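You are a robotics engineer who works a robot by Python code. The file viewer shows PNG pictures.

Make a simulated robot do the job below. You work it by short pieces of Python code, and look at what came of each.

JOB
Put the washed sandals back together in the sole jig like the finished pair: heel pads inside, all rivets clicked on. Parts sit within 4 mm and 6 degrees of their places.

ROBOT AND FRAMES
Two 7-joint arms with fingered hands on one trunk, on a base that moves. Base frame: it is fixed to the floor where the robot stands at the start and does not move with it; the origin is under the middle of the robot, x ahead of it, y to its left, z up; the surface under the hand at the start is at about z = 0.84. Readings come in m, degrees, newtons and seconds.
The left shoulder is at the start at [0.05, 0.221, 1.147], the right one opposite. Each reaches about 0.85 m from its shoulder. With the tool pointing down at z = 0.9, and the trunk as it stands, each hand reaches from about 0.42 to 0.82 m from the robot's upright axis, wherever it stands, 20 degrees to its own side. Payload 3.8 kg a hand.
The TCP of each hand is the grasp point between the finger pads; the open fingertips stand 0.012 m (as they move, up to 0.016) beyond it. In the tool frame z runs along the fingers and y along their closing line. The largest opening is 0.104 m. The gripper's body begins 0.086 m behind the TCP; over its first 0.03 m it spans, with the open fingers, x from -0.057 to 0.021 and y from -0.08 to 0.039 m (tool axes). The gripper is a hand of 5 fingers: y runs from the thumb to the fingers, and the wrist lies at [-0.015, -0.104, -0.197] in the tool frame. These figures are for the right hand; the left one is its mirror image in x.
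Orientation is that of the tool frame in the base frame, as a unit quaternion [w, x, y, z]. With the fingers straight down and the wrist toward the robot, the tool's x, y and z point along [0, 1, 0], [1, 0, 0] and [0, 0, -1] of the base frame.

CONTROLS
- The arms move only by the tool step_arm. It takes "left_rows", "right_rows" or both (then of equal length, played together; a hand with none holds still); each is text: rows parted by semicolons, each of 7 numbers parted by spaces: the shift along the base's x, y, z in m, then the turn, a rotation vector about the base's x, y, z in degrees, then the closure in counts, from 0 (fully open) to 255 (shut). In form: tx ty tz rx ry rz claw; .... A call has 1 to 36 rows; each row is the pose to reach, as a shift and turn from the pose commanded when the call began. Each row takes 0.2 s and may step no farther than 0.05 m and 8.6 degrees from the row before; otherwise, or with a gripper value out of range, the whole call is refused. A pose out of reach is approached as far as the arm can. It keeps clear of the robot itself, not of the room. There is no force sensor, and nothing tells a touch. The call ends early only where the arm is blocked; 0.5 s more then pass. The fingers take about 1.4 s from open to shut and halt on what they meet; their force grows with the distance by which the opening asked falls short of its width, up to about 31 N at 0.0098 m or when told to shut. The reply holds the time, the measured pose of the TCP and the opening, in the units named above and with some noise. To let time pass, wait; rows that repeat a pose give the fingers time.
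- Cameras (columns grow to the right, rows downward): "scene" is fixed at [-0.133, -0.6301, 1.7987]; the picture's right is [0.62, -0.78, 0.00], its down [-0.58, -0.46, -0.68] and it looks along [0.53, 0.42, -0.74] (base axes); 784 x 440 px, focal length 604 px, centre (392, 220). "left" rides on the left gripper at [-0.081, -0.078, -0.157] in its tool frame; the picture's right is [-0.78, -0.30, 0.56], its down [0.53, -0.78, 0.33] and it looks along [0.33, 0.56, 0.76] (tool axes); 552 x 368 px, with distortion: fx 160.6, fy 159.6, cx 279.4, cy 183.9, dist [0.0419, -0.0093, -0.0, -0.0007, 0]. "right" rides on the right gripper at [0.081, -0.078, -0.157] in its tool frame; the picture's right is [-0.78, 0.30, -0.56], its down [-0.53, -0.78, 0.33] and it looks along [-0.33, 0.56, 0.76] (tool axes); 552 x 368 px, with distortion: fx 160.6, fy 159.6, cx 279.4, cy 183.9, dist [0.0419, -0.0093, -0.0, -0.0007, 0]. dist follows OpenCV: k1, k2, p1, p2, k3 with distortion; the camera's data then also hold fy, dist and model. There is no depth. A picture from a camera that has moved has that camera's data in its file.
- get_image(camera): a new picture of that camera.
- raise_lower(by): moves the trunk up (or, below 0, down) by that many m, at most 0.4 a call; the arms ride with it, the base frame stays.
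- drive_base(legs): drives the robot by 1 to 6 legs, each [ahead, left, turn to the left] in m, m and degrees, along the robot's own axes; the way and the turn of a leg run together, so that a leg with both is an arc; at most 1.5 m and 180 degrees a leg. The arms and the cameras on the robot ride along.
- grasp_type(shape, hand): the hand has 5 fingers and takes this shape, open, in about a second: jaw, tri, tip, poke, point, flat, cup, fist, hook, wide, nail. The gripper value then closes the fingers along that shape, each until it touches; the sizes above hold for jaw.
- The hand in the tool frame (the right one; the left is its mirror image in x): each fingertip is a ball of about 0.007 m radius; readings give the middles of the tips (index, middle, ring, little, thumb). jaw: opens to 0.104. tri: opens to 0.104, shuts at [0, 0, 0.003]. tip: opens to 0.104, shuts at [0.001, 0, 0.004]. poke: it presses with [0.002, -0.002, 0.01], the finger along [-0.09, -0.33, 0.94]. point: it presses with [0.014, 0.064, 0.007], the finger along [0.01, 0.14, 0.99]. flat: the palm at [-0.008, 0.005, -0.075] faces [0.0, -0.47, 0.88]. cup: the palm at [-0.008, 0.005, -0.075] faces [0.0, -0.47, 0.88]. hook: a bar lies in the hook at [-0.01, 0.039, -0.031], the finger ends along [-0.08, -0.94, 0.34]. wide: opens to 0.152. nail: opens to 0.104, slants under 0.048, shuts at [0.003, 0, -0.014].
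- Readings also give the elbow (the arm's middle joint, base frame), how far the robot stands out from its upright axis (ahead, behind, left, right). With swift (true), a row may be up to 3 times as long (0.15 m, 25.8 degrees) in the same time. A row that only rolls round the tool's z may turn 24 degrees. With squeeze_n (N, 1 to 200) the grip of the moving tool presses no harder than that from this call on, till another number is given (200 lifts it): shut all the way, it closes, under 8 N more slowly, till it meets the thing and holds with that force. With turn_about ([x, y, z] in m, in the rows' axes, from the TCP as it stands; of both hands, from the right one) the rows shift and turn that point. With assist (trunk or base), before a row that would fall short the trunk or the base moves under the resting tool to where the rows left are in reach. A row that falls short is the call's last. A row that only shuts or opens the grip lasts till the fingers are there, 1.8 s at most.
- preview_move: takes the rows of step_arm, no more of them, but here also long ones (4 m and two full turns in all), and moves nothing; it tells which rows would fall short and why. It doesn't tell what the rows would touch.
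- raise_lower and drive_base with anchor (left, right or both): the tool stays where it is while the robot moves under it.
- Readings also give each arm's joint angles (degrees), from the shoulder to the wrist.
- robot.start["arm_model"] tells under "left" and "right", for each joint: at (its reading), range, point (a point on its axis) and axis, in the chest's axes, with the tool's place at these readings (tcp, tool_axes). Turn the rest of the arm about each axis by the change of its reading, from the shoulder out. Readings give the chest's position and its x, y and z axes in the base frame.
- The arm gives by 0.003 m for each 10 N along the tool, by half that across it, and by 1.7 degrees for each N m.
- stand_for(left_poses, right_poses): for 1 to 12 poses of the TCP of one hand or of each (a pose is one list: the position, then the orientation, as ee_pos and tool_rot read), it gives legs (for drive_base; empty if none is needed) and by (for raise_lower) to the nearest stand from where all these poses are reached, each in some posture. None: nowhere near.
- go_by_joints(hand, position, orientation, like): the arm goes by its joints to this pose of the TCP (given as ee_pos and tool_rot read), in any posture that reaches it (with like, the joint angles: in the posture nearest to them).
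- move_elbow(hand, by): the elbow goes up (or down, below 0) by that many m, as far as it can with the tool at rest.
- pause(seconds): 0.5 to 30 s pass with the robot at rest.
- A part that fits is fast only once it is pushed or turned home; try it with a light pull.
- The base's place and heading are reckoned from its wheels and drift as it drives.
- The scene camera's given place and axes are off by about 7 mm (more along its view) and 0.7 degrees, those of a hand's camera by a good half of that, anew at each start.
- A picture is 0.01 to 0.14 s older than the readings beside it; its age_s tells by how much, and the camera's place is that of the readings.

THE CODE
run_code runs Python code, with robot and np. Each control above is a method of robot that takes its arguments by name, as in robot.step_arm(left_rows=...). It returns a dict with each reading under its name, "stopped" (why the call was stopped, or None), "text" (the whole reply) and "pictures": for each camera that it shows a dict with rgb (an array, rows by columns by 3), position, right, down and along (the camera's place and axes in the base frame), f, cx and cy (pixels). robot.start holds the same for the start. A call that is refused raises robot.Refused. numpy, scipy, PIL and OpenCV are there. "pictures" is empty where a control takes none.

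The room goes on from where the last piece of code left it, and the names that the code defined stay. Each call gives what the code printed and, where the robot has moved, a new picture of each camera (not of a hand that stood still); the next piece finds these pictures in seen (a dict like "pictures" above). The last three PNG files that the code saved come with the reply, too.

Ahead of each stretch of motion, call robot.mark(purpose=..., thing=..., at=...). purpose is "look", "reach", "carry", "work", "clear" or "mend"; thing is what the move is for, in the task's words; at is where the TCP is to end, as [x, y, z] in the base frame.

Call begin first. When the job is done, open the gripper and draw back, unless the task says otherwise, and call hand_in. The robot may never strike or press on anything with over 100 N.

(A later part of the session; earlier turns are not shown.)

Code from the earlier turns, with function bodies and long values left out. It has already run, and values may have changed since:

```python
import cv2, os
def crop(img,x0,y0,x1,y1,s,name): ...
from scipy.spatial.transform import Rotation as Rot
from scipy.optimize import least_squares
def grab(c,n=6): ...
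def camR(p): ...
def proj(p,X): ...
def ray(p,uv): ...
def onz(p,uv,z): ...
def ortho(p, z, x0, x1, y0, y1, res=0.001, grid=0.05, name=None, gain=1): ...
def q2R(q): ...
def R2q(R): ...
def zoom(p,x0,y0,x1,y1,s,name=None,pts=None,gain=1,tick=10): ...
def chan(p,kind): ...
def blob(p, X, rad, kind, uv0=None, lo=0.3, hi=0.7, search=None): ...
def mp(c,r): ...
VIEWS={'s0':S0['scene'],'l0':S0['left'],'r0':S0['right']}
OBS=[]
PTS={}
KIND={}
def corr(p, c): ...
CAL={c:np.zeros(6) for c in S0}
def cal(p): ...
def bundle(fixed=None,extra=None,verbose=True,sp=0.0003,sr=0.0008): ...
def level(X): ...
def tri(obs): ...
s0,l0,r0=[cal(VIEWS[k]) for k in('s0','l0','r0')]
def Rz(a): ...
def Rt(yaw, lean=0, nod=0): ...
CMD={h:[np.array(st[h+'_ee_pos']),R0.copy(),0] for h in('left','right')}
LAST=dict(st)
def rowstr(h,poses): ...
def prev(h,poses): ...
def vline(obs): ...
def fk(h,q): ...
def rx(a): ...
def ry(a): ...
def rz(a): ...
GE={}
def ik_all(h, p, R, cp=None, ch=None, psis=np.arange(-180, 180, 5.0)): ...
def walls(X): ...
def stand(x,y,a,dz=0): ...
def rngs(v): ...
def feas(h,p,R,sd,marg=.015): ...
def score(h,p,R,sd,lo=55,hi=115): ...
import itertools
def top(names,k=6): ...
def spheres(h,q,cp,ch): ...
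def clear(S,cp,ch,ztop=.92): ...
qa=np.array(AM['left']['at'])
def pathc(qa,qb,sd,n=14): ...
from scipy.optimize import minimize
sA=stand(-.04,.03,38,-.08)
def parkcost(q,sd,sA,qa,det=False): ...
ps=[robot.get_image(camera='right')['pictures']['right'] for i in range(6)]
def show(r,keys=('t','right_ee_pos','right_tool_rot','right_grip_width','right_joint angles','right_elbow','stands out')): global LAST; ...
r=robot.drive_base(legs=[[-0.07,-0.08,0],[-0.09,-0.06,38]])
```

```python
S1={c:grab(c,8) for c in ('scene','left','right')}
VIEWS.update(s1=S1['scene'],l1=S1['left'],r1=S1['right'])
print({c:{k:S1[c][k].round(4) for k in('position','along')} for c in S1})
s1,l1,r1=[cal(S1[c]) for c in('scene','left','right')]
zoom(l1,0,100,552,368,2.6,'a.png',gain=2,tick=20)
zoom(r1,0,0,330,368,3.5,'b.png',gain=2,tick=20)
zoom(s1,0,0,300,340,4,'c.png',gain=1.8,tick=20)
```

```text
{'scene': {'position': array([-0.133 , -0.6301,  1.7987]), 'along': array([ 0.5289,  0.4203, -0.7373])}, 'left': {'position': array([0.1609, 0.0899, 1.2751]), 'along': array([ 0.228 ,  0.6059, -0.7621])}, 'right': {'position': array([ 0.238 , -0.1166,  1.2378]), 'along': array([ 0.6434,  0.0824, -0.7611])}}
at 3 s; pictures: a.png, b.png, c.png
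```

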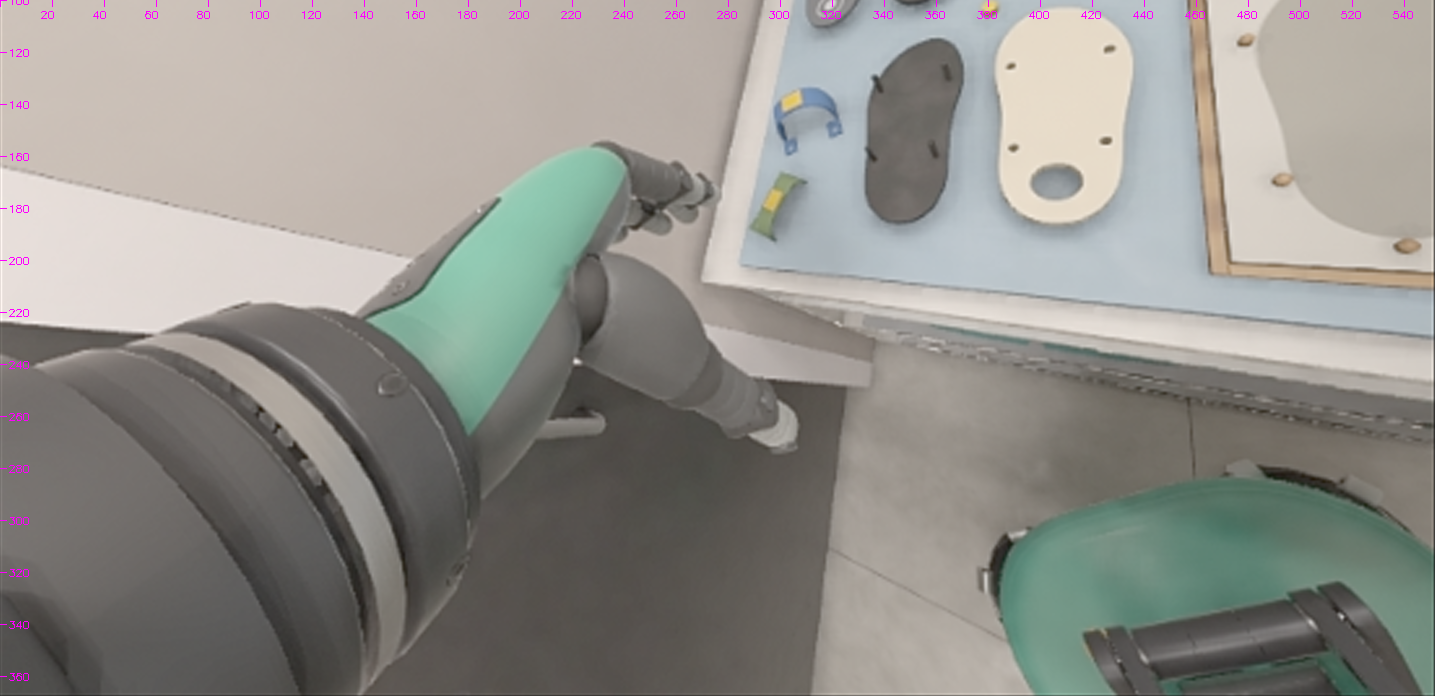

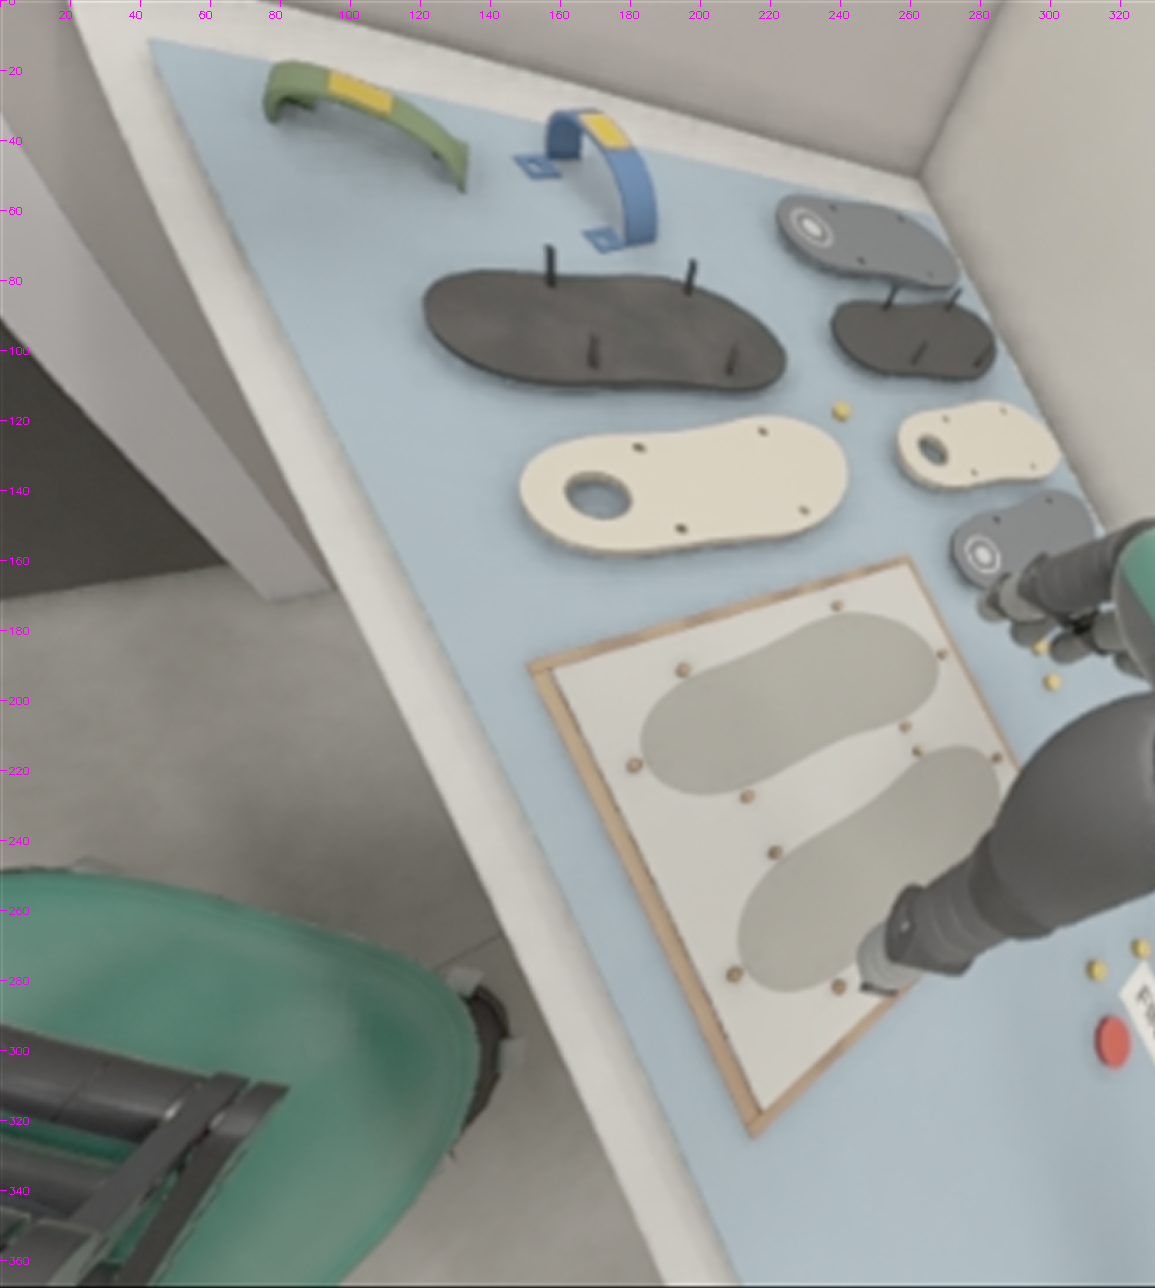

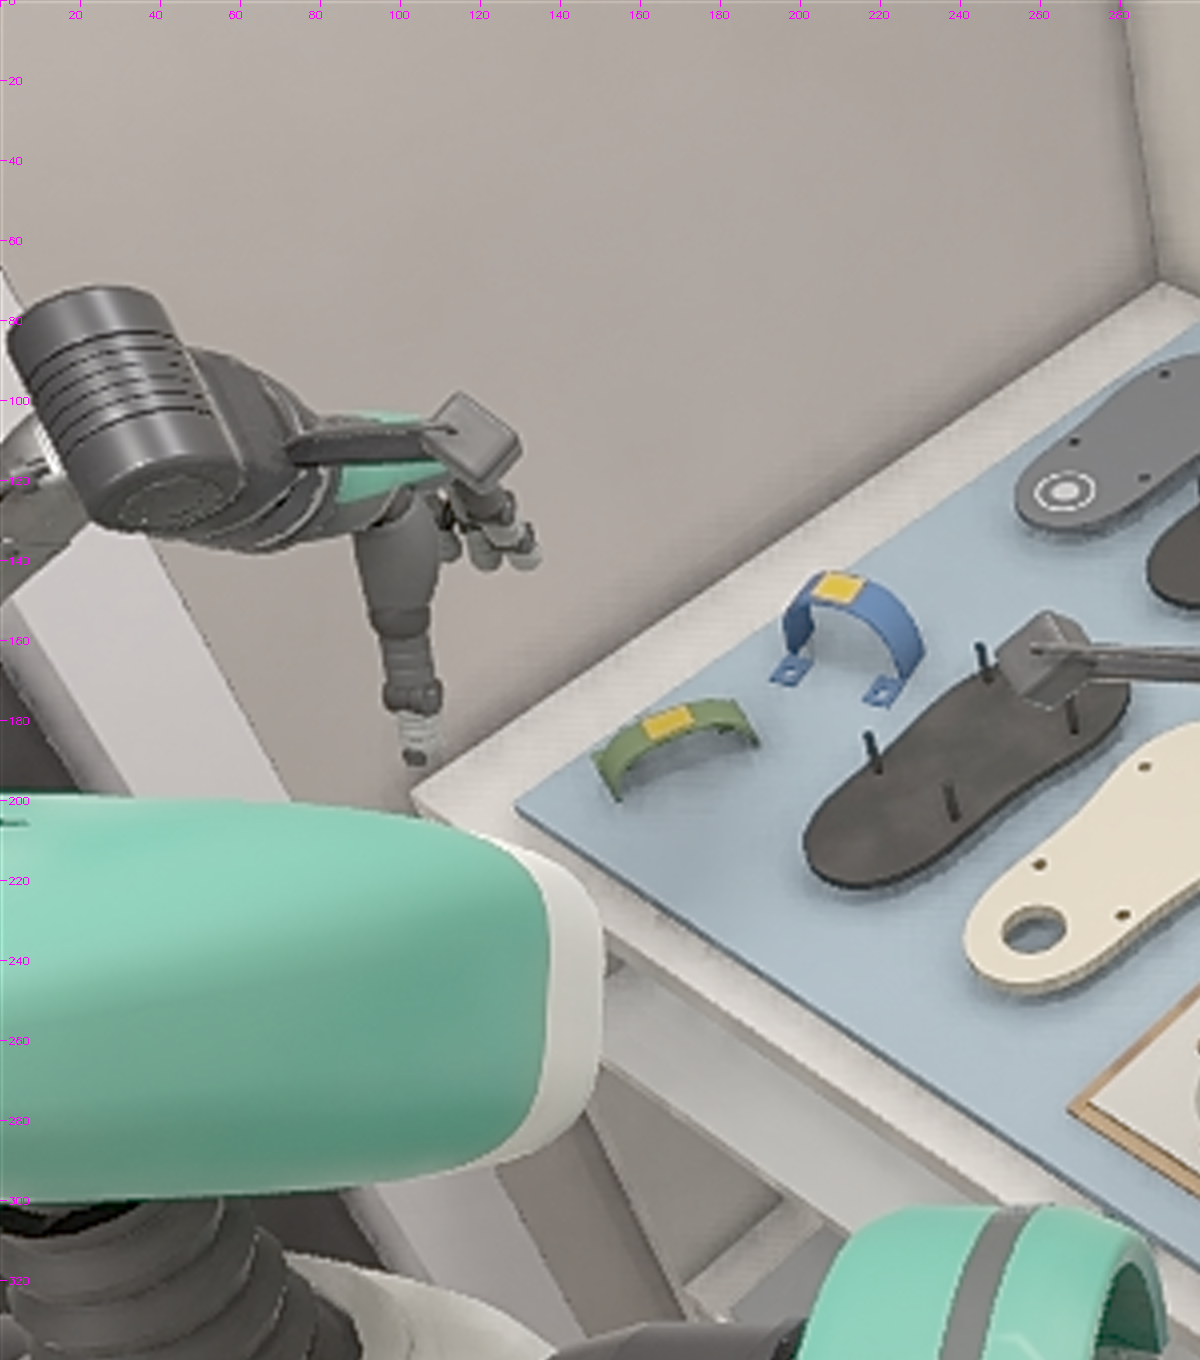

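```python
for k in('s0','l0','r0','s1'): VIEWS[k]['stand']=0
for k in('l1','r1'): VIEWS[k]['stand']=1
STD=[np.zeros(6),np.zeros(6)]; NOW=1   # stand k readings -> current frame
PIV=np.array([.45,0,.86])
def mv(p,t):
    if not np.any(t): return p
    R=Rot.from_rotvec(t[3:]).as_matrix(); q=dict(p); q['position']=R@(p['position']-PIV)+PIV+t[:3]
    for k in('right','down','along'): q[k]=R@p[k]
    return q
DV={}
def cal(p):
    return mv(corr(p,CAL[p['name']]+DV.get(p.get('id'),0)),STD[p.get('stand',0 if p['name']=='scene' else NOW)])
for k in VIEWS: VIEWS[k]['id']=k
def bundle(extra=None,verbose=True,sp=0.0004,sr=0.001,sig=.12):
    cnt={}
    for v,n,uv,w in OBS: cnt.setdefault(n,set()).add('s' if VIEWS[v]['name']=='scene' else v)
    names=[n for n in PTS if len(cnt.get(n,()))>=2]; ni={n:i for i,n in enumerate(names)}
    cams=['scene','left','right']
    G={v:[o for o in OBS if o[0]==v and o[1] in ni] for v in VIEWS}
    G={v:(np.array([ni[o[1]] for o in g]),np.array([o[2] for o in g]),np.array([o[3] for o in g])) for v,g in G.items() if g}
    vs=[v for v in G if VIEWS[v]['name']!='scene']; o1=18+6*NOW; o=o1+6*len(vs)
    x0=np.concatenate([CAL[c] for c in cams]+STD[:NOW]+[DV.get(v,np.zeros(6)) for v in vs]+[PTS[n] for n in names])
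    def res(x,det=False):
        X=x[o:].reshape(-1,3); r=[]; D={}
        for v,(ii,uv,w) in G.items():
            p=VIEWS[v]; k=cams.index(p['name']); c=x[6*k:6*k+6].copy()
            if v in vs: j=o1+6*vs.index(v); c+=x[j:j+6]
            q=corr(p,c); s=p['stand']
            if s<NOW: q=mv(q,x[18+6*s:24+6*s])
            e=(proj(q,X[ii])-uv); D[v]=(ii,e); r.append((e*w[:,None]/sig).ravel())
        if det: return D
        r.append(x[0:3]/.007); r.append(x[3:6]/.012)
        for k in (1,2): r.append(x[6*k:6*k+3]/.005); r.append(x[6*k+3:6*k+6]/.008)
        r.append((x[18:o1].reshape(-1,6)/np.array([.01,.01,.0003,.0005,.0005,.02])).ravel())
        r.append((x[o1:o].reshape(-1,6)/np.array([sp]*3+[sr]*3)).ravel())
        if extra: r.append(extra({n:X[ni[n]] for n in names}))
        return np.concatenate(r)
    s=least_squares(res,x0,loss='soft_l1',f_scale=2.,x_scale=1e-3,max_nfev=25)
    x=s.x; C=np.linalg.inv(s.jac.T@s.jac); sd=np.sqrt(C.diagonal())
    for k,c in enumerate(cams):
        CAL[c]=x[6*k:6*k+6].copy()
        if verbose: print(c,(CAL[c][:3]*1e3).round(1),np.degrees(CAL[c][3:]).round(2),'sd',(sd[6*k:6*k+3]*1e3).round(1),np.degrees(sd[6*k+3:6*k+6]).round(2))
    for k in range(NOW):
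        STD[k]=x[18+6*k:24+6*k].copy()
        if verbose: print('stand',k,(STD[k][:3]*1e3).round(1),np.degrees(STD[k][3:]).round(2))
    for j,v in enumerate(vs): DV[v]=x[o1+6*j:o1+6*j+6].copy()
    for n in names: PTS[n]=x[o:].reshape(-1,3)[ni[n]].copy()
    for v,(ii,e) in res(x,True).items():
        if verbose: print(v,len(ii),'rms',np.sqrt((e**2).mean()).round(2),[(names[i],a.round(1).tolist()) for i,a in zip(ii,e) if np.linalg.norm(a)>.5], (DV[v]*1e3).round(1) if v in vs else '')
    return {n:sd[o:].reshape(-1,3)[ni[n]] for n in names}
GONE=set()
def contrast(p,uv,X,rad,kind):
    ch=chan(p,kind); a=np.linspace(0,2*np.pi,16,endpoint=False)
    ring=(proj(p,X+1.9*rad*np.stack([np.cos(a),np.sin(a),0*a],1))-proj(p,X)); ring+=ring/np.linalg.norm(ring,axis=1,keepdims=True)*1.5; ring=(ring+uv).astype('f4')
    v=cv2.remap(ch,ring[None,:,0],ring[None,:,1],cv2.INTER_LINEAR)[0]; c=cv2.getRectSubPix(ch,(1,1),(float(uv[0]),float(uv[1])))[0,0]
    return c-np.median(v),np.std(v)
def track(v,search=3,names=None,tol=.7,verbose=True):
    # find the known marks in view v, fit the view's pose freely and keep the agreeing ones
    global OBS
    p=cal(VIEWS[v]); OBS=[o for o in OBS if o[0]!=v]
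    cnt={}
    for o in OBS: cnt[o[1]]=cnt.get(o[1],0)+1
    for it in range(2):
        F=[]
        for n in (names or PTS):
            if n in GONE or n not in KIND: continue
            k,rad=KIND[n]; uv=blob(p,PTS[n],rad,k,search=search if it==0 else None)
            if uv is None: continue
            c,s=contrast(p,uv,PTS[n],rad,k)
            if c>(9 if k!='yel' else 35) and s<.3*c and np.linalg.norm(uv-proj(p,PTS[n]))<(search+2 if it==0 else 1.5): F.append((n,uv))
        g=[f for f in F if cnt.get(f[0],0)>=2]
        if len(g)<4: break
        X=np.array([PTS[f[0]] for f in g]); U=np.array([f[1] for f in g])
        s=least_squares(lambda c:np.concatenate([(proj(corr(p,c),X)-U).ravel()/.2,c/.01]),np.zeros(6),loss='cauchy',x_scale=1e-3); p=corr(p,s.x)
    F=[f for f in F if np.linalg.norm(proj(p,PTS[f[0]])-f[1])<(tol if cnt.get(f[0],0)>=2 else 1.5)]
    for n,uv in F: OBS.append((v,n,uv,1. if KIND[n][0] in('dark','light') else .6))
    if verbose: print(v,len(F),[f[0] for f in F])
    return p
PTS['IL_FL']=onz(s0,[o[2] for o in OBS if o[1]=='IL_FL'][0],.8726)
for n in('IL_RR','IL_C'): PTS[n]=onz(s0,[o[2] for o in OBS if o[1]==n][0],.8726)
PTS['r8']=onz(s0,[o[2] for o in OBS if o[1]=='r8'][0],.8602)
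PTS['IL_RL']=onz(s0,(269,110.3),.8726); KIND['IL_RL']=('dark',.004)
for v in('s1','l1','r1'): track(v,search=4)
SD=bundle(extra=level)
print({n:(PTS[n].round(4).tolist(),(SD[n]*1e3).round(1).tolist()) for n in('MR_FL','pL_H','r5')})
s0,s1,l0,l1,r0,r1=[cal(VIEWS[k]) for k in('s0','s1','l0','l1','r0','r1')]
print('door floor line',onz(l1,(325,250),0),onz(l1,(313,366),0),onz(r1,(1,171),0),'frame foot',onz(l1,(335,248),0),onz(r1,(78,171.5),0),onz(r1,(94,168),0),'wall foot',onz(l1,(337,231),0))
print('cabinet foot',onz(l1,(450,254),0),onz(l1,(550,271),0))
print('table corner',tri([(l1,(270,208)),(s1,(103,198))]))
for y in(.33,.36,.39,.42):
    print('handle at y',y,[ (l1['position']+ray(l1,np.array(uv,float))*(y-l1['position'][1])/ray(l1,np.array(uv,float))[1]).round(3) for uv in((232,263),(207,266))])
print('FR wheel',tri([(l1,(492,281)),(r1,(25,246))]),tri([(l1,(474,277)),(r1,(25,246))]))
for z in(.1,.2,.3): print(z,'FL wheel',onz(l1,(378,322),z).round(3),'FR wheel',onz(r1,(148,298),z).round(3),onz(l1,(510,281),z).round(3))
print('knee',tri([(l1,(517,324)),(r1,(82,310))]))
```

```text
s1 32 ['ML_FL', 'ML_FR', 'IR_FL', 'IR_FR', 'IR_RL', 'IR_RR', 'MR_FL', 'MR_FR', 'MR_RL', 'MR_RR', 'IL_FR', 'IL_RR', 'IL_C', 'pL_T', 'pL_FR', 'pL_RL', 'pL_RR', 'pL_H', 'pR_FL', 'pR_FR', 'pR_RL', 'pR_RR', 'pR_H', 'r2', 'r3', 'r4', 'r5', 'r6', 'r7', 'r8', 'pad1', 'pad2']
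l1 18 ['ML_FL', 'ML_FR', 'ML_RL', 'ML_RR', 'IR_FL', 'IR_RL', 'IR_RR', 'MR_FL', 'MR_FR', 'MR_RL', 'MR_RR', 'IL_FR', 'IL_RR', 'IL_C', 'pL_T', 'pL_FL', 'pL_RL', 'r1']
r1 23 ['IR_FL', 'IR_C', 'MR_FL', 'MR_FR', 'MR_RL', 'MR_RR', 'IL_C', 'pL_FL', 'pL_FR', 'pL_RL', 'pL_RR', 'pL_H', 'pR_T', 'pR_FL', 'pR_RL', 'pR_RR', 'pR_H', 'r1', 'r3', 'r4', 'r6', 'r7', 'pad2']
scene [-5.8 -5.6 -1.4] [-0.32  0.43 -0.41] sd [4.7 3.8 6.7] [0.07 0.19 0.21]
left [-0.2  2.9 -6.1] [-0.01 -0.2  -0.13] sd [3.5 3.5 4.9] [0.17 0.12 0.22]
right [ 0.7 -0.3 12.4] [-0.08  0.18 -0.01] sd [3.4 3.2 4.8] [0.16 0.12 0.21]
stand 0 [-2.3  5.2  0.1] [0.01 0.   0.49]
s0 28 rms 0.05 [] 
l0 29 rms 0.05 [] [-0.2 -0.2 -0.4 -0.1  0.3 -0.6]
r0 31 rms 0.05 [] [-0.2  0.1  0.1  0.1 -0.5  0.6]
s1 31 rms 0.09 [('pL_T', [0.6, -0.2])] 
l1 18 rms 0.08 [] [ 0.2  0.3  0.4  0.1 -0.4  0.6]
r1 23 rms 0.11 [('r3', [-0.5, 0.3])] [ 0.2 -0.1 -0.1 -0.1  0.5 -0.6]
{'MR_FL': ([0.4484, 0.1275, 0.8744], [4.9, 4.6, 6.6]), 'pL_H': ([0.2957, -0.071, 0.865], [3.9, 3.5, 6.7]), 'r5': ([0.57, -0.2247, 0.86], [5.4, 3.7, 6.7])}
door floor line [0.04883531 0.52364182 0.        ] [-0.62548315  0.47779233  0.        ] [-0.12956791  0.51697391  0.        ] frame foot [0.08414919 0.45520132 0.        ] [0.08291207 0.4598804  0.        ] [0.14054065 0.46674233 0.        ] wall foot [0.20557332 0.46025859 0.        ]
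cabinet foot [ 0.23005642 -0.11253439  0.        ] [ 0.25321294 -0.40407734  0.        ]
table corner (array([0.19571447, 0.44238163, 0.84908104]), np.float64(0.11079110340654097))
handle at y 0.33 [array([0.064, 0.33 , 1.049]), array([0.062, 0.33 , 1.099])]
handle at y 0.36 [array([0.053, 0.36 , 1.021]), array([0.05 , 0.36 , 1.077])]
handle at y 0.39 [array([0.041, 0.39 , 0.993]), array([0.039, 0.39 , 1.055])]
handle at y 0.42 [array([0.03 , 0.42 , 0.965]), array([0.027, 0.42 , 1.033])]
FR wheel (array([ 0.1376846 , -0.02319387,  0.85620545]), np.float64(12.872424992257322)) (array([ 0.12921351, -0.01284313,  0.82268069]), np.float64(15.974166193271003))
0.1 FL wheel [-0.198  0.16   0.1  ] FR wheel [ 0.161 -0.278  0.1  ] [ 0.172 -0.266  0.1  ]
0.2 FL wheel [-0.168  0.153  0.2  ] FR wheel [ 0.169 -0.264  0.2  ] [ 0.171 -0.236  0.2  ]
0.3 FL wheel [-0.138  0.147  0.3  ] FR wheel [ 0.177 -0.249  0.3  ] [ 0.17  -0.207  0.3  ]
knee (array([ 0.06643496, -0.16181813,  0.47688855]), np.float64(0.6672519922449283))
at 3 s; pictures: none, as the robot has not moved
```

```python
print((Rt(92,15)@GE['right']['w']).round(3),(Rt(92,-15)@GE['right']['w']).round(3))
def xmax(a): return 0.228-0.012-(0.275*np.cos(np.radians(57-a))+.065)
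SO=dict(OL=((.40,.212),'L'),OR=((.675,.235),'R'),ML=((.675,.105),'L'),MR=((.405,.092),'R'),IL=((.665,.338),'L'),IR=((.68,.002),'R'))
JP=dict(L=(.402,-.067),R=(.407,-.19))
LS=-1 if (Rt(92,15)@GE['right']['w'])[0]>0 else 1
for a,y,dz in itertools.product((25,32,38,45,52),(0,.04,.08),(0,-.07,-.14)):
    sd=stand(xmax(a),y,a,dz); o={}
    for n,(p,s) in SO.items():
        o[n]='-'
        for ln in(0,5,10,15,20,25,30):
            R=Rt(92,LS*ln)
            if min(score('right',(*q,z),R,sd) for q in(p,JP[s]) for z in(.875,.93))>6: o[n]=ln; break
    if sum(v=='-' for v in o.values())<=1: print(round(xmax(a),3),y,a,dz,o)
```

```text
[ 0.069 -0.102  0.187] [-0.033 -0.106  0.194]
-0.082 0 25 -0.07 {'OL': 0, 'OR': 25, 'ML': 10, 'MR': 0, 'IL': '-', 'IR': 5}
-0.082 0 25 -0.14 {'OL': 0, 'OR': 15, 'ML': 5, 'MR': 0, 'IL': '-', 'IR': 0}
-0.082 0.04 25 0 {'OL': 0, 'OR': 30, 'ML': 15, 'MR': 0, 'IL': '-', 'IR': 10}
-0.082 0.04 25 -0.07 {'OL': 0, 'OR': 15, 'ML': 5, 'MR': 0, 'IL': '-', 'IR': 5}
-0.082 0.04 25 -0.14 {'OL': 0, 'OR': 10, 'ML': 0, 'MR': 0, 'IL': '-', 'IR': 0}
-0.082 0.08 25 0 {'OL': 0, 'OR': 25, 'ML': 10, 'MR': 0, 'IL': '-', 'IR': 10}
-0.082 0.08 25 -0.07 {'OL': 0, 'OR': 15, 'ML': 5, 'MR': 0, 'IL': '-', 'IR': 5}
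-0.082 0.08 25 -0.14 {'OL': 0, 'OR': 5, 'ML': 0, 'MR': 0, 'IL': '-', 'IR': 0}
-0.098 0 32 0 {'OL': 0, 'OR': 30, 'ML': 15, 'MR': 0, 'IL': '-', 'IR': 10}
-0.098 0 32 -0.07 {'OL': 0, 'OR': 20, 'ML': 5, 'MR': 0, 'IL': '-', 'IR': 0}
-0.098 0 32 -0.14 {'OL': 0, 'OR': 15, 'ML': 0, 'MR': 0, 'IL': '-', 'IR': 0}
-0.098 0.04 32 0 {'OL': 0, 'OR': 25, 'ML': 10, 'MR': 0, 'IL': '-', 'IR': 10}
-0.098 0.04 32 -0.07 {'OL': 0, 'OR': 15, 'ML': 5, 'MR': 0, 'IL': '-', 'IR': 0}
-0.098 0.04 32 -0.14 {'OL': 0, 'OR': 10, 'ML': 0, 'MR': 0, 'IL': '-', 'IR': 0}
-0.098 0.08 32 0 {'OL': 0, 'OR': 20, 'ML': 10, 'MR': 0, 'IL': '-', 'IR': 10}
-0.098 0.08 32 -0.07 {'OL': 0, 'OR': 10, 'ML': 0, 'MR': 0, 'IL': 20, 'IR': 0}
-0.098 0.08 32 -0.14 {'OL': 0, 'OR': 5, 'ML': 0, 'MR': 0, 'IL': 15, 'IR': 0}
-0.109 0 38 0 {'OL': 0, 'OR': 25, 'ML': 10, 'MR': 0, 'IL': '-', 'IR': 10}
-0.109 0 38 -0.07 {'OL': 0, 'OR': 15, 'ML': 5, 'MR': 0, 'IL': '-', 'IR': 0}
-0.109 0 38 -0.14 {'OL': 0, 'OR': 10, 'ML': 0, 'MR': 0, 'IL': '-', 'IR': 0}
-0.109 0.04 38 0 {'OL': 0, 'OR': 20, 'ML': 10, 'MR': 0, 'IL': '-', 'IR': 10}
-0.109 0.04 38 -0.07 {'OL': 0, 'OR': 10, 'ML': 0, 'MR': 0, 'IL': '-', 'IR': 0}
-0.109 0.04 38 -0.14 {'OL': 0, 'OR': 5, 'ML': 0, 'MR': 0, 'IL': 15, 'IR': 0}
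-0.109 0.08 38 0 {'OL': 0, 'OR': 15, 'ML': 10, 'MR': 0, 'IL': 25, 'IR': 10}
-0.109 0.08 38 -0.07 {'OL': 0, 'OR': 5, 'ML': 0, 'MR': 0, 'IL': 15, 'IR': 0}
-0.109 0.08 38 -0.14 {'OL': 0, 'OR': 0, 'ML': 0, 'MR': 0, 'IL': 10, 'IR': 0}
-0.118 0 45 0 {'OL': 0, 'OR': 20, 'ML': 10, 'MR': 0, 'IL': '-', 'IR': 5}
-0.118 0 45 -0.07 {'OL': 0, 'OR': 10, 'ML': 0, 'MR': 0, 'IL': '-', 'IR': 0}
-0.118 0.04 45 0 {'OL': 0, 'OR': 15, 'ML': 5, 'MR': 0, 'IL': 25, 'IR': 5}
-0.118 0.04 45 -0.07 {'OL': 0, 'OR': 5, 'ML': 0, 'MR': 0, 'IL': 15, 'IR': 0}
-0.118 0.04 45 -0.14 {'OL': 0, 'OR': 0, 'ML': 0, 'MR': 0, 'IL': '-', 'IR': 0}
-0.118 0.08 45 0 {'OL': 0, 'OR': 10, 'ML': 5, 'MR': 0, 'IL': 20, 'IR': 5}
-0.118 0.08 45 -0.07 {'OL': 0, 'OR': 5, 'ML': 0, 'MR': 0, 'IL': 10, 'IR': 0}
-0.118 0.08 45 -0.14 {'OL': 0, 'OR': 0, 'ML': 0, 'MR': 0, 'IL': '-', 'IR': 0}
-0.123 0 52 0 {'OL': 0, 'OR': 15, 'ML': 5, 'MR': 0, 'IL': '-', 'IR': 5}
-0.123 0 52 -0.07 {'OL': 0, 'OR': 5, 'ML': 0, 'MR': 0, 'IL': 15, 'IR': 0}
-0.123 0.04 52 0 {'OL': 0, 'OR': 10, 'ML': 5, 'MR': 0, 'IL': 20, 'IR': 5}
-0.123 0.04 52 -0.07 {'OL': 0, 'OR': 5, 'ML': 0, 'MR': 5, 'IL': 10, 'IR': 5}
-0.123 0.08 52 0 {'OL': 0, 'OR': 5, 'ML': 0, 'MR': 0, 'IL': 15, 'IR': 5}
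-0.123 0.08 52 -0.07 {'OL': 0, 'OR': 10, 'ML': 0, 'MR': 10, 'IL': 5, 'IR': 10}
at 3 s; pictures: none, as the robot has not moved
```

```python
def clear(S,cp,ch,ztop=.92):
    X=S[:,:3]; r=S[:,3]
    w=np.minimum((0.452+(X[:,0]-.2)*.045)-X[:,1], X[:,1]-(-0.725+(X[:,0]-.26)*.045))-r
    edge=0.196+(.442-X[:,1])*.051
    dx=np.maximum(edge-X[:,0],0); dz=np.maximum(X[:,2]-ztop,0)
    t=np.hypot(dx,dz)-r
    L=(X-cp)@ch; dr=np.maximum(np.hypot(L[:,0]+.0,L[:,1])-.165,0); dzz=np.maximum(np.abs(L[:,2]+.19)-.05,0); s1=np.hypot(dr,dzz)-r
    s2=np.where(L[:,2]<.1,np.hypot(np.maximum(np.abs(L[:,0])-(.1+.15*(L[:,2]<-.3)),0),np.maximum(np.abs(L[:,1])-.125,0))-r,1)
    return w.min(),t.min(),np.minimum(s1,s2)[3:].min()
def chest(): return np.array(LAST['chest position']),np.array(LAST['chest axes']).T
sd=chest(); sA=stand(-.118,.055,46,-.07); qa=np.array(LAST['left_joint angles'])
for q0 in([-45,25,0,125,10,-90,35],[-55,25,0,120,10,-80,-20]):
    s=minimize(parkcost,np.array(q0,float),args=(sd,sA,qa),method='Nelder-Mead',options=dict(maxfev=900,initial_simplex=np.vstack([q0,np.array(q0)+np.eye(7)*10])))
    print(s.x.round(0),parkcost(s.x,sd,sA,qa,True),fk('left',s.x)[0].round(2))
    print(spheres('left',s.x,*sA).round(2)[[3,8,10,11,12,16]])
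```

```text
[ -60.   44.   -8.  133.    8. -109.   90.] (array([0.067, 0.043, 0.054, 0.05 , 0.311, 0.066, 0.168, 0.059]), array([0.054, 0.058, 0.067, 0.08 , 0.097, 0.117, 0.139, 0.162, 0.176,
       0.193, 0.211, 0.23 , 0.247, 0.263])) [-0.01  0.34 -0.47]
[[-0.5   0.27  0.98  0.07]
 [-0.25  0.29  0.77  0.06]
 [-0.38  0.19  0.65  0.01]
 [-0.44  0.28  0.6   0.01]
 [-0.46  0.29  0.65  0.01]
 [-0.23  0.29  0.67  0.03]]
[-61.  48.  -6. 126.  13. -81. -10.] (array([0.066, 0.033, 0.034, 0.033, 0.341, 0.088, 0.096, 0.049]), array([0.054, 0.057, 0.066, 0.079, 0.095, 0.114, 0.135, 0.156, 0.177,
       0.192, 0.208, 0.227, 0.24 , 0.246])) [ 0.01  0.37 -0.51]
[[-0.5   0.28  0.99  0.07]
 [-0.28  0.31  0.75  0.06]
 [-0.45  0.28  0.64  0.01]
 [-0.41  0.26  0.53  0.01]
 [-0.39  0.31  0.53  0.01]
 [-0.31  0.21  0.72  0.03]]
at 3 s; pictures: none, as the robot has not moved
```

```python
for q in([-45,28,-5,130,10,-100,60],[-42,30,-8,130,10,-100,70],[-48,32,-8,132,10,-102,75],[-40,30,-10,125,10,-100,70]):
    q=np.array(q,float); S=spheres('left',q,*sA)
    print(q,parkcost(q,sd,sA,qa,True)[0],fk('left',q)[0].round(2),'rear',(S[:,0]-S[:,3]).min().round(2),(spheres('left',q,*sd)[:,0]).min().round(2))
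```

```text
[ -45.   28.   -5.  130.   10. -100.   60.] [0.07  0.02  0.023 0.008 0.22  0.029 0.101 0.22 ] [ 0.1   0.26 -0.49] rear -0.53 -0.47
[ -42.   30.   -8.  130.   10. -100.   70.] [0.069 0.021 0.027 0.008 0.204 0.026 0.099 0.22 ] [ 0.12  0.25 -0.49] rear -0.53 -0.46
[ -48.   32.   -8.  132.   10. -102.   75.] [0.069 0.023 0.018 0.028 0.233 0.033 0.114 0.18 ] [ 0.07  0.26 -0.49] rear -0.54 -0.48
[ -40.   30.  -10.  125.   10. -100.   70.] [0.068 0.017 0.031 0.01  0.211 0.029 0.081 0.24 ] [ 0.11  0.26 -0.51] rear -0.52 -0.46
at 3 s; pictures: none, as the robot has not moved
```

```python
q=np.array([-49,36,-8,134,10,-105,78.]); print(parkcost(q,sd,sA,qa,True)[0])
p,R,_,_=fk('left',q); cp,ch=chest(); pw=cp+ch@p; Rw=ch@R; U,_,V=np.linalg.svd(Rw); Rw=U@V
robot.mark(purpose='clear',thing='left arm (fold it to the side, away from the wall and the soles)',at=pw.round(3).tolist())
r=robot.go_by_joints(hand='left',position=pw.tolist(),orientation=R2q(Rw),like=q.tolist())
print(r['text']); show(r)
```

```text
[0.068 0.031 0.031 0.026 0.241 0.041 0.131 0.14 ]
t: 8.0
left_ee_pos: [-0.2997, 0.0602, 0.6718]
left_tool_rot: [-0.289, -0.052, 0.896, -0.333]
left_grip_width: 0.1037
left_shape: jaw
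left_fingertips: [[-0.0062, 0.0583, 0.0026], [0.0114, 0.0592, 0.0031], [0.028, 0.0605, 0.0006], [0.0427, 0.0564, -0.0189], [0.0002, -0.0594, 0.0014]]
left_joint angles: [-49.7, 34.6, -7.1, 134.4, 8.9, -105.2, 76.4]
left_elbow: [-0.4877, 0.0518, 0.9941]
right_ee_pos: [0.3499, -0.1328, 1.0809]
right_tool_rot: [0.0, 0.436, 0.9, -0.001]
right_grip_width: 0.1035
right_shape: jaw
right_fingertips: [[0.0058, 0.0578, 0.0025], [-0.0114, 0.0588, 0.0036], [-0.0283, 0.0593, 0.0002], [-0.0424, 0.0569, -0.0191], [0.0005, -0.0591, 0.0018]]
right_joint angles: [45.6, 82.7, -7.3, 136.0, 80.1, -90.6, 46.4]
right_elbow: [0.2557, -0.5028, 1.1297]
trunk travel left (down, up): [-0.225, 0.231]
robot x, y, heading: [-0.1393, -0.1659, 38.5]
stands out: [0.478, 0.369, 0.458, 0.582]
chest position: [-0.1293, -0.157, 1.1517]
chest axes: [[0.7771, 0.6131, -0.1418], [-0.6194, 0.7851, 0.0], [0.1113, 0.0878, 0.9899]]
stopped: None {'t': 8.0, 'right_ee_pos': [0.3499, -0.1328, 1.0809], 'right_tool_rot': [0.0, 0.436, 0.9, -0.001], 'right_grip_width': 0.1035, 'right_joint angles': [45.6, 82.7, -7.3, 136.0, 80.1, -90.6, 46.4], 'right_elbow': [0.2557, -0.5028, 1.1297], 'stands out': [0.478, 0.369, 0.458, 0.582]}
at 8 s; pictures: scene, left
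```

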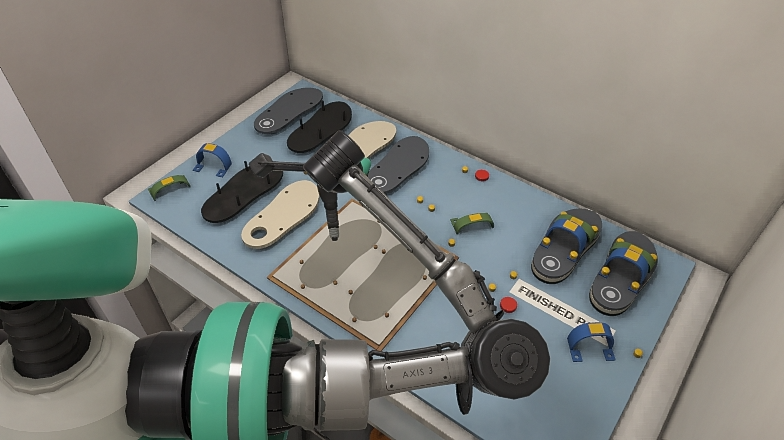

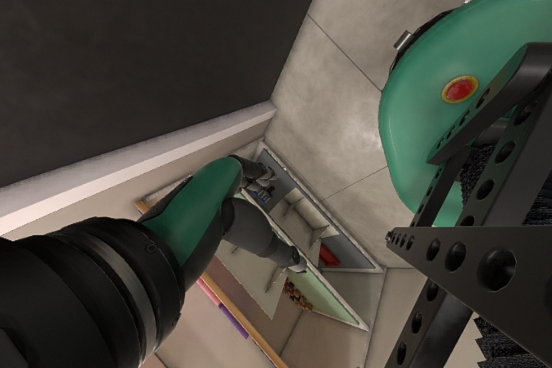

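```python
l2=cal(dict(seen['left'],name='left',stand=1)); print('shelf foot',onz(l2,(263,140),0).round(2),onz(l2,(384,270),0).round(2),'door frame',onz(l2,(272,101),0).round(2))
robot.mark(purpose='reach',thing='left outsole',at=[0.35,0.15,1.08])
r=robot.drive_base(legs=[[0.155,0.158,7.5]]); show(r); print(r['robot x, y, heading'],r['chest position'])
```

```text
shelf foot [-0.98  0.39  0.  ] [-0.92 -0.82  0.  ] door frame [-0.71  0.46  0.  ]
stopped: None {'t': 10.1, 'right_ee_pos': [0.3558, 0.1389, 1.0803], 'right_tool_rot': [0.0, 0.381, 0.924, -0.001], 'right_grip_width': 0.1035, 'right_joint angles': [45.6, 82.7, -7.3, 136.0, 80.1, -90.6, 46.4], 'right_elbow': [0.3087, -0.2383, 1.1314], 'stands out': [0.478, 0.355, 0.459, 0.581]}
[-0.1215, 0.0471, 45.3] [-0.1157, 0.0584, 1.1521]
at 10 s; pictures: scene, right, left
```

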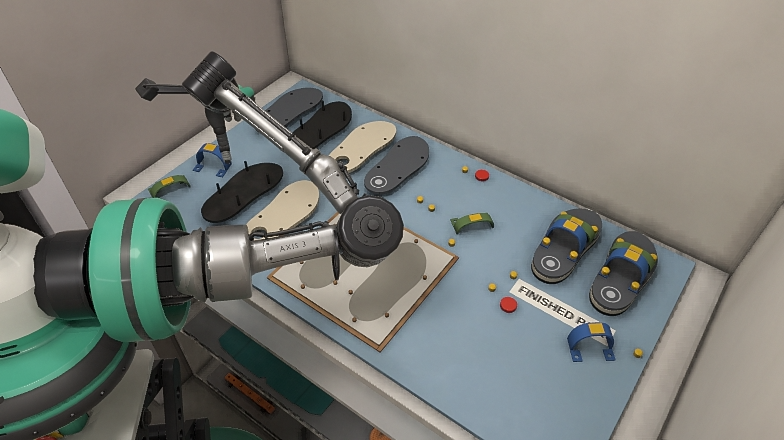

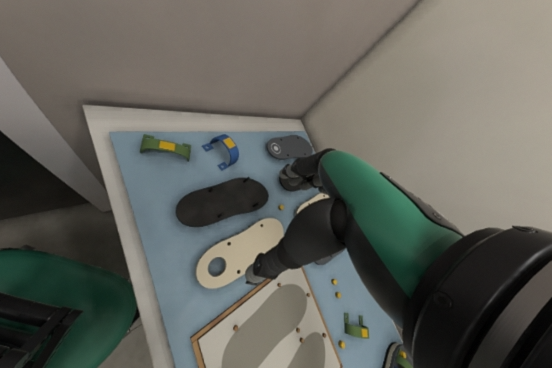

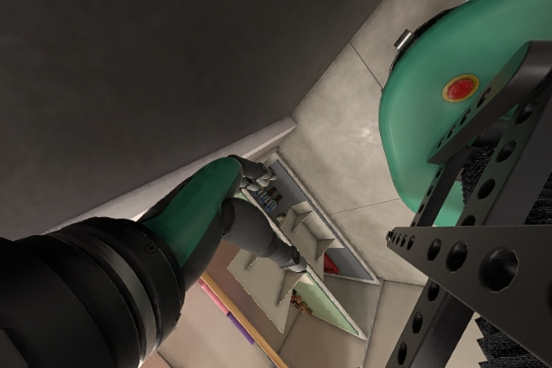

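```python
def snap(v,c='right',n=6):
    p=grab(c,n); p['id']=v; p['stand']=0 if c=='scene' else NOW; p['tcp']=np.array(LAST['right_ee_pos']); p['rot']=q2R(LAST['right_tool_rot']); p['tips']=np.array(LAST['right_fingertips']); VIEWS[v]=p; return p
STD.append(np.zeros(6)); NOW=2
snap('r2'); snap('s2','scene')
track('r2',search=5); track('s2',search=1)
SD=bundle(extra=level)
robot.mark(purpose='reach',thing='left outsole',at=[0.356,0.139,1.01])
r=robot.raise_lower(by=-0.07); show(r); print(r['text'])
```

```text
r2 15 ['MR_FL', 'MR_RL', 'MR_RR', 'IL_RR', 'IL_C', 'pL_T', 'pL_FL', 'pL_FR', 'pL_RL', 'pR_T', 'pR_FL', 'r1', 'r3', 'r4', 'r5']
s2 28 ['ML_FL', 'ML_FR', 'ML_RL', 'ML_RR', 'IR_FL', 'IR_FR', 'IR_RL', 'IR_RR', 'IR_C', 'MR_FL', 'MR_FR', 'MR_RL', 'IL_FR', 'IL_RR', 'pL_RR', 'pL_H', 'pR_FR', 'pR_RL', 'pR_RR', 'pR_H', 'r2', 'r3', 'r4', 'r5', 'r6', 'r7', 'pad1', 'pad2']
scene [-5.6 -5.1 -1.9] [-0.28  0.42 -0.41] sd [4.6 3.7 6.5] [0.06 0.19 0.2 ]
left [-0.5  2.9 -6. ] [-0.01 -0.23 -0.13] sd [3.5 3.5 4.9] [0.16 0.12 0.21]
right [ 0.5 -0.3 12.7] [-0.02  0.16  0.03] sd [3.3 3.2 4.8] [0.16 0.11 0.21]
stand 0 [-2.5  5.3  0.1] [-0.    0.01  0.58]
stand 1 [-0.1  0.1 -0. ] [-0.01 -0.01  0.1 ]
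s0 28 rms 0.05 [] 
l0 29 rms 0.05 [] [-0.2 -0.2 -0.4 -0.1  0.3 -0.6]
r0 31 rms 0.05 [] [-0.2  0.   0.1 -0.2 -0.3  0.3]
s1 31 rms 0.09 [('pL_T', [0.6, -0.2])] 
l1 18 rms 0.08 [] [ 0.2  0.3  0.3  0.1 -0.4  0.6]
r1 23 rms 0.12 [('r3', [-0.5, 0.3])] [ 0.3 -0.1 -0.2 -0.3  0.8 -0.9]
r2 15 rms 0.1 [] [-0.1  0.1  0.2  0.5 -0.4  0.6]
s2 28 rms 0.08 [] 
stopped: None {'t': 11.5, 'right_ee_pos': [0.3551, 0.1389, 1.0122], 'right_tool_rot': [0.0, 0.382, 0.924, 0.003], 'right_grip_width': 0.1035, 'right_joint angles': [35.8, 79.8, 13.8, 139.6, 82.4, -96.5, 46.8], 'right_elbow': [0.3233, -0.2218, 1.0343], 'stands out': [0.477, 0.354, 0.358, 0.583]}
t: 11.5
left_ee_pos: [-0.3113, 0.2499, 0.6025]
left_tool_rot: [-0.269, -0.104, 0.891, -0.35]
left_grip_width: 0.1037
left_shape: jaw
left_fingertips: [[-0.0062, 0.0583, 0.0026], [0.0114, 0.0592, 0.0031], [0.028, 0.0605, 0.0006], [0.0427, 0.0564, -0.0189], [0.0002, -0.0594, 0.0014]]
left_joint angles: [-52.6, 15.1, 0.2, 137.8, -6.3, -102.4, 58.8]
left_elbow: [-0.4554, 0.1414, 0.9263]
right_ee_pos: [0.3551, 0.1389, 1.0122]
right_tool_rot: [0.0, 0.382, 0.924, 0.003]
right_grip_width: 0.1035
right_shape: jaw
right_fingertips: [[0.0058, 0.0578, 0.0025], [-0.0114, 0.0588, 0.0036], [-0.0283, 0.0593, 0.0002], [-0.0424, 0.0569, -0.0191], [0.0005, -0.0591, 0.0018]]
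right_joint angles: [35.8, 79.8, 13.8, 139.6, 82.4, -96.5, 46.8]
right_elbow: [0.3233, -0.2218, 1.0343]
trunk travel left (down, up): [-0.154, 0.302]
robot x, y, heading: [-0.1215, 0.0466, 45.3]
stands out: [0.477, 0.354, 0.358, 0.583]
chest position: [-0.0956, 0.0777, 1.0753]
chest axes: [[0.6852, 0.6884, -0.2378], [-0.7087, 0.7055, 0.0001], [0.1678, 0.1685, 0.9713]]
at 12 s; pictures: scene, right, left
```

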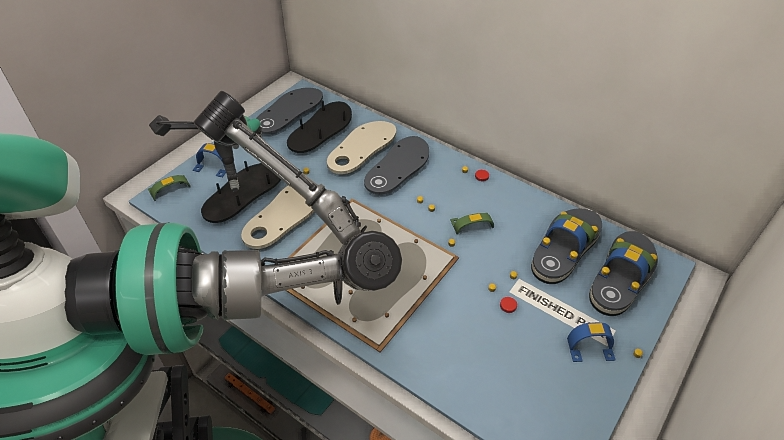

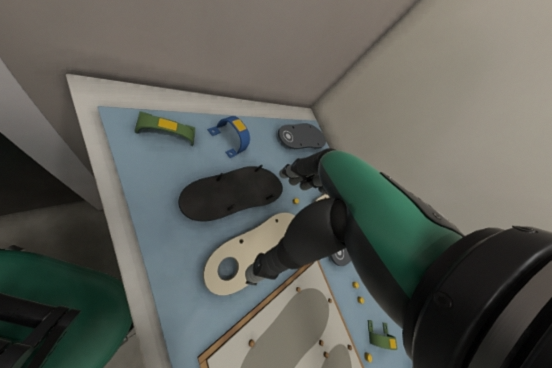

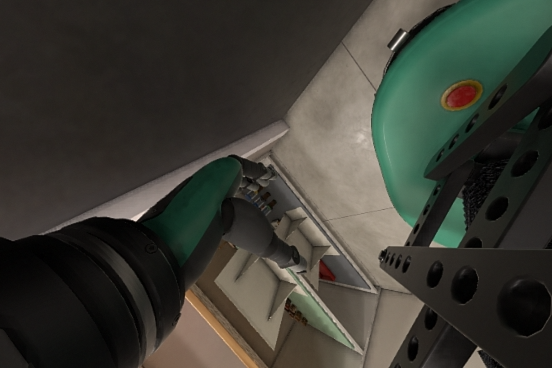

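```python
snap('r3'); snap('s3','scene'); track('r3',search=3); track('s3',search=1)
H='right'
def meas(): return np.array(LAST['right_ee_pos']),q2R(LAST['right_tool_rot'])
def psi():
    cp,ch=chest(); p,R,pts,ax=fk(H,LAST['right_joint angles']); S,E,W=[cp+ch@pts[i] for i in(1,3,5)]
    u=(W-S)/np.linalg.norm(W-S); dn=np.array([0,0,-1.]); dn-=u*(dn@u); dn/=np.linalg.norm(dn); ou=-np.cross(u,dn)
    return round(float(np.degrees(np.arctan2((E-S)@ou,(E-S)@dn))),1)
from scipy.spatial.transform import Slerp
def plan(way,vmax=.04,wmax=7.5,blend=.025,ease=True,minrows=1):
    # way: list of (pos,R,grip[,speed]) ; smooth path from the commanded pose, corners rounded
    W=[(CMD[H][0],CMD[H][1],CMD[H][2],vmax)]+[(np.array(w[0],float),w[1],w[2],w[3] if len(w)>3 else vmax) for w in way]
    T=[0.]
    for a,b in zip(W,W[1:]):
        T.append(T[-1]+max(np.linalg.norm(b[0]-a[0])/b[3],np.degrees(Rot.from_matrix(b[1]@a[1].T).magnitude())/wmax,1e-3))
    T=np.array(T); n=max(minrows,int(np.ceil(T[-1]+(1 if ease and T[-1]>1.5 else 0)-1e-6)))
    Pp=np.array([w[0] for w in W]); G=[w[2] for w in W]; sl=Slerp(T,Rot.from_matrix([w[1] for w in W]))
    wts=np.ones(n)
    if ease and n>=3: wts[0]=wts[-1]=.5
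    ts=np.cumsum(wts)/wts.sum()*T[-1]; ts[-1]=T[-1]; out=[]
    for t in ts:
        b=min(.7,t,T[-1]-t) if blend else 0; tt=t+np.linspace(-b,b,7)
        p=np.array([np.interp(tt,T,Pp[:,k]).mean() for k in range(3)])
        out.append((p,sl(t).as_matrix(),np.interp(t,T,G)))
    return out
def run(poses,**kw):
    for i in range(0,len(poses),36):
        ch=poses[i:i+36]
        r=robot.step_arm(right_rows=rowstr(H,ch),**kw); LAST.update({k:v for k,v in r.items() if k!='pictures'})
        CMD[H]=[np.array(ch[-1][0],float),ch[-1][1],ch[-1][2]]
        if r['stopped']: break
    p,R=meas(); e=(p-CMD[H][0])*1e3; a=Rot.from_matrix(R@CMD[H][1].T).as_rotvec(degrees=True)
    print(f"t {r['t']} stop {r['stopped']} pos {p.round(4)} err {e.round(1)} rot {a.round(2)} w {r['right_grip_width']} psi {psi()} elbow {r['right_elbow']} q {r['right_joint angles']}")
    if r['stopped'] or not r['text'].lstrip().startswith('t:'): print(r['text'][:400])
    return r
def go(way,**kw):
    pk={k:kw.pop(k) for k in list(kw) if k in('vmax','wmax','blend','ease','minrows')}
    return run(plan(way,**pk),**kw)
def cnt(w): return float(np.clip(255*(1-w/.104),0,255))
p,R=meas(); CMD[H]=[p,R,0]
print(psi())
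robot.mark(purpose='reach',thing='left outsole',at=[0.395,0.212,0.875])
r=robot.grasp_type(shape='tri',hand='right'); show(r); print(r['right_fingertips'])
r=go([((.395,.212,.94),Rt(91),cnt(.096))]); print(r['right_fingertips'])
```

```text
r3 12 ['MR_FL', 'MR_RL', 'IL_C', 'pL_T', 'pL_FL', 'pL_FR', 'pL_RL', 'pR_T', 'pR_FL', 'r1', 'r3', 'r4']
s3 27 ['ML_FL', 'ML_FR', 'ML_RL', 'ML_RR', 'IR_FL', 'IR_FR', 'IR_RL', 'IR_RR', 'IR_C', 'MR_FL', 'MR_RL', 'MR_RR', 'IL_FR', 'IL_C', 'pR_FR', 'pR_RL', 'pR_RR', 'pR_H', 'r1', 'r2', 'r3', 'r4', 'r5', 'r6', 'r7', 'pad1', 'pad2']
69.9
stopped: None {'t': 12.4, 'right_ee_pos': [0.3569, 0.14, 1.0118], 'right_tool_rot': [0.0, 0.382, 0.924, 0.001], 'right_grip_width': 0.1023, 'right_joint angles': [35.7, 79.8, 13.7, 139.6, 82.4, -96.4, 46.7], 'right_elbow': [0.3233, -0.2218, 1.0343], 'stands out': [0.478, 0.354, 0.358, 0.583]}
[[0.0079, 0.0574, 0.0031], [-0.0088, 0.0588, 0.0037], [-0.0247, -0.0076, -0.05], [-0.0356, -0.009, -0.0559], [0.0005, -0.0591, 0.0018]]
t 14.5 stop None pos [0.3945 0.213  0.938 ] err [-0.5  1.  -2. ] rot [-0.11 -0.23  0.03] w 0.0933 psi 60.3 elbow [0.3412, -0.1701, 0.9734] q [46.6, 65.0, -11.2, 118.9, 87.3, -84.1, -8.4]
[[0.0093, 0.0545, 0.0038], [-0.0096, 0.0544, 0.004], [-0.0244, -0.0069, -0.0553], [-0.0359, -0.0075, -0.0615], [0.0005, -0.0559, 0.0016]]
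at 14 s; pictures: scene, right
```

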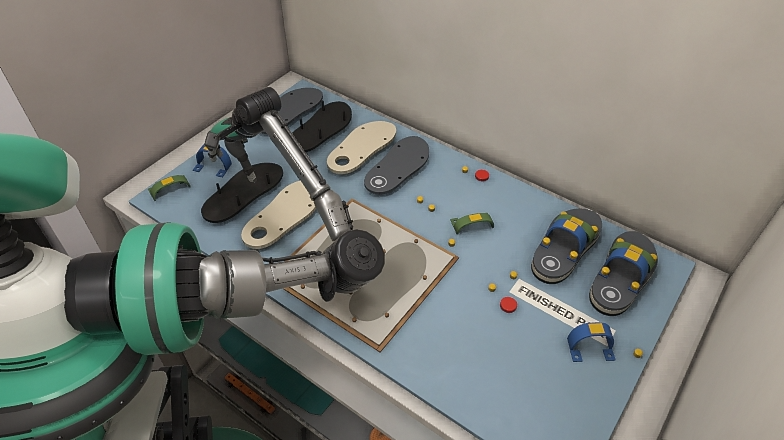

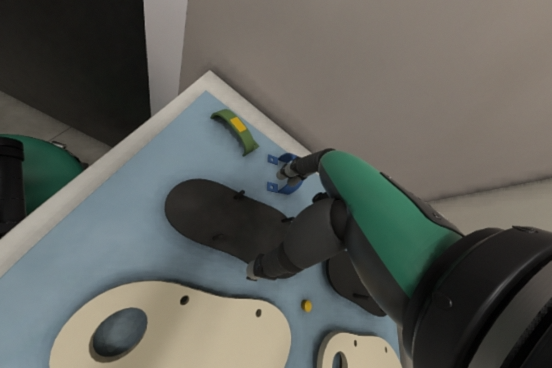

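```python
snap('r4'); snap('s4','scene'); track('r4',search=5); track('s4',search=1)
SD=bundle(extra=level)
print({n:(PTS[n].round(4).tolist(),(SD[n]*1e3).round(1).tolist()) for n in('MR_FL','pL_H','r5')})
def jac(q):
    p,R,pts,ax=fk(H,q); return p,R,np.vstack([np.cross(ax,p-pts).T,ax.T])
def simik(q,poses,cp,ch,Wt=np.ones(7)):
    q=np.array(q,float); out=[]
    for P_,R_,_ in poses:
        pc=ch.T@(P_-cp); Rc=ch.T@R_
        for i in range(4):
            p,R,J=jac(q); e=np.r_[pc-p,Rot.from_matrix(Rc@R.T).as_rotvec()]
            Jw=J*Wt; q+=np.degrees(Wt*(Jw.T@np.linalg.solve(Jw@Jw.T+1e-5*np.eye(6),e)))
        out.append(q.copy())
    return np.array(out)
keep=CMD[H]; CMD[H]=[np.array([0.3569,0.14,1.0118]),q2R([0,.382,.924,.001]),0]; ps=plan([((.395,.212,.94),Rt(91),0)],minrows=30); CMD[H]=keep
print(simik([35.7,79.8,13.7,139.6,82.4,-96.4,46.7],ps,*chest())[-1].round(1),LAST['right_joint angles'])
r4=cal(VIEWS['r4']); T=VIEWS['r4']['tips']@VIEWS['r4']['rot'].T+VIEWS['r4']['tcp']
zoom(r4,140,90,360,310,6,'a.png',gain=2,pts=proj(r4,T))
zoom(cal(VIEWS['s4']),270,190,420,330,7,'b.png',gain=1.5)
```

```text
r4 5 ['ML_FL', 'ML_RL', 'MR_FL', 'MR_RL', 'r1']
s4 27 ['ML_FL', 'ML_FR', 'ML_RL', 'ML_RR', 'IR_FL', 'IR_FR', 'IR_RL', 'IR_RR', 'IR_C', 'MR_FL', 'MR_FR', 'MR_RL', 'MR_RR', 'IL_FR', 'pL_H', 'pR_FL', 'pR_FR', 'pR_RR', 'pR_H', 'r2', 'r3', 'r4', 'r5', 'r6', 'r7', 'pad1', 'pad2']
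scene [ -1.3  -2.  -10.2] [-0.32  0.48 -0.35] sd [3.3 3.  4.9] [0.06 0.18 0.19]
left [ 1.6  0.1 -3.6] [ 0.01 -0.16 -0.06] sd [2.3 1.7 3.1] [0.16 0.11 0.2 ]
right [ 3.3  1.6 17.2] [-0.09  0.21  0.07] sd [2.2 1.6 3. ] [0.15 0.1  0.2 ]
stand 0 [0.2 3.9 0.1] [0.   0.01 0.49]
stand 1 [-0.8 -2.4 -0. ] [-0.01 -0.01  0.  ]
s0 28 rms 0.05 [] 
l0 29 rms 0.06 [] [-0.1 -0.2 -0.3 -0.1  0.4 -0.7]
r0 31 rms 0.05 [] [-0.2  0.   0.1 -0.3 -0.6  0.3]
s1 31 rms 0.09 [('pL_T', [0.6, -0.3])] 
l1 18 rms 0.08 [] [ 0.1  0.2  0.3  0.1 -0.4  0.6]
r1 23 rms 0.12 [('r3', [-0.6, 0.3])] [ 0.3 -0.1 -0.2 -0.3  0.5 -0.8]
r2 15 rms 0.1 [] [-0.3  0.2  0.1 -0.3 -0.6  2. ]
s2 28 rms 0.07 [] 
r3 12 rms 0.1 [] [ 0.2 -0.  -0.   0.3  0.9  0.2]
s3 27 rms 0.05 [] 
r4 5 rms 0.06 [] [ 0.1 -0.1 -0.   0.7 -0.1 -1.4]
s4 27 rms 0.07 [] 
{'MR_FL': ([0.4548, 0.1254, 0.8675], [1.2, 1.1, 4.3]), 'pL_H': ([0.2999, -0.0754, 0.8582], [1.5, 1.5, 4.3]), 'r5': ([0.5772, -0.2313, 0.8531], [2.6, 2.6, 4.4])}
[ 46.5  64.8 -10.9 119.   87.3 -84.2  -8.2] [46.6, 65.0, -11.2, 118.9, 87.3, -84.1, -8.4]
at 14 s; pictures: a.png, b.png
```

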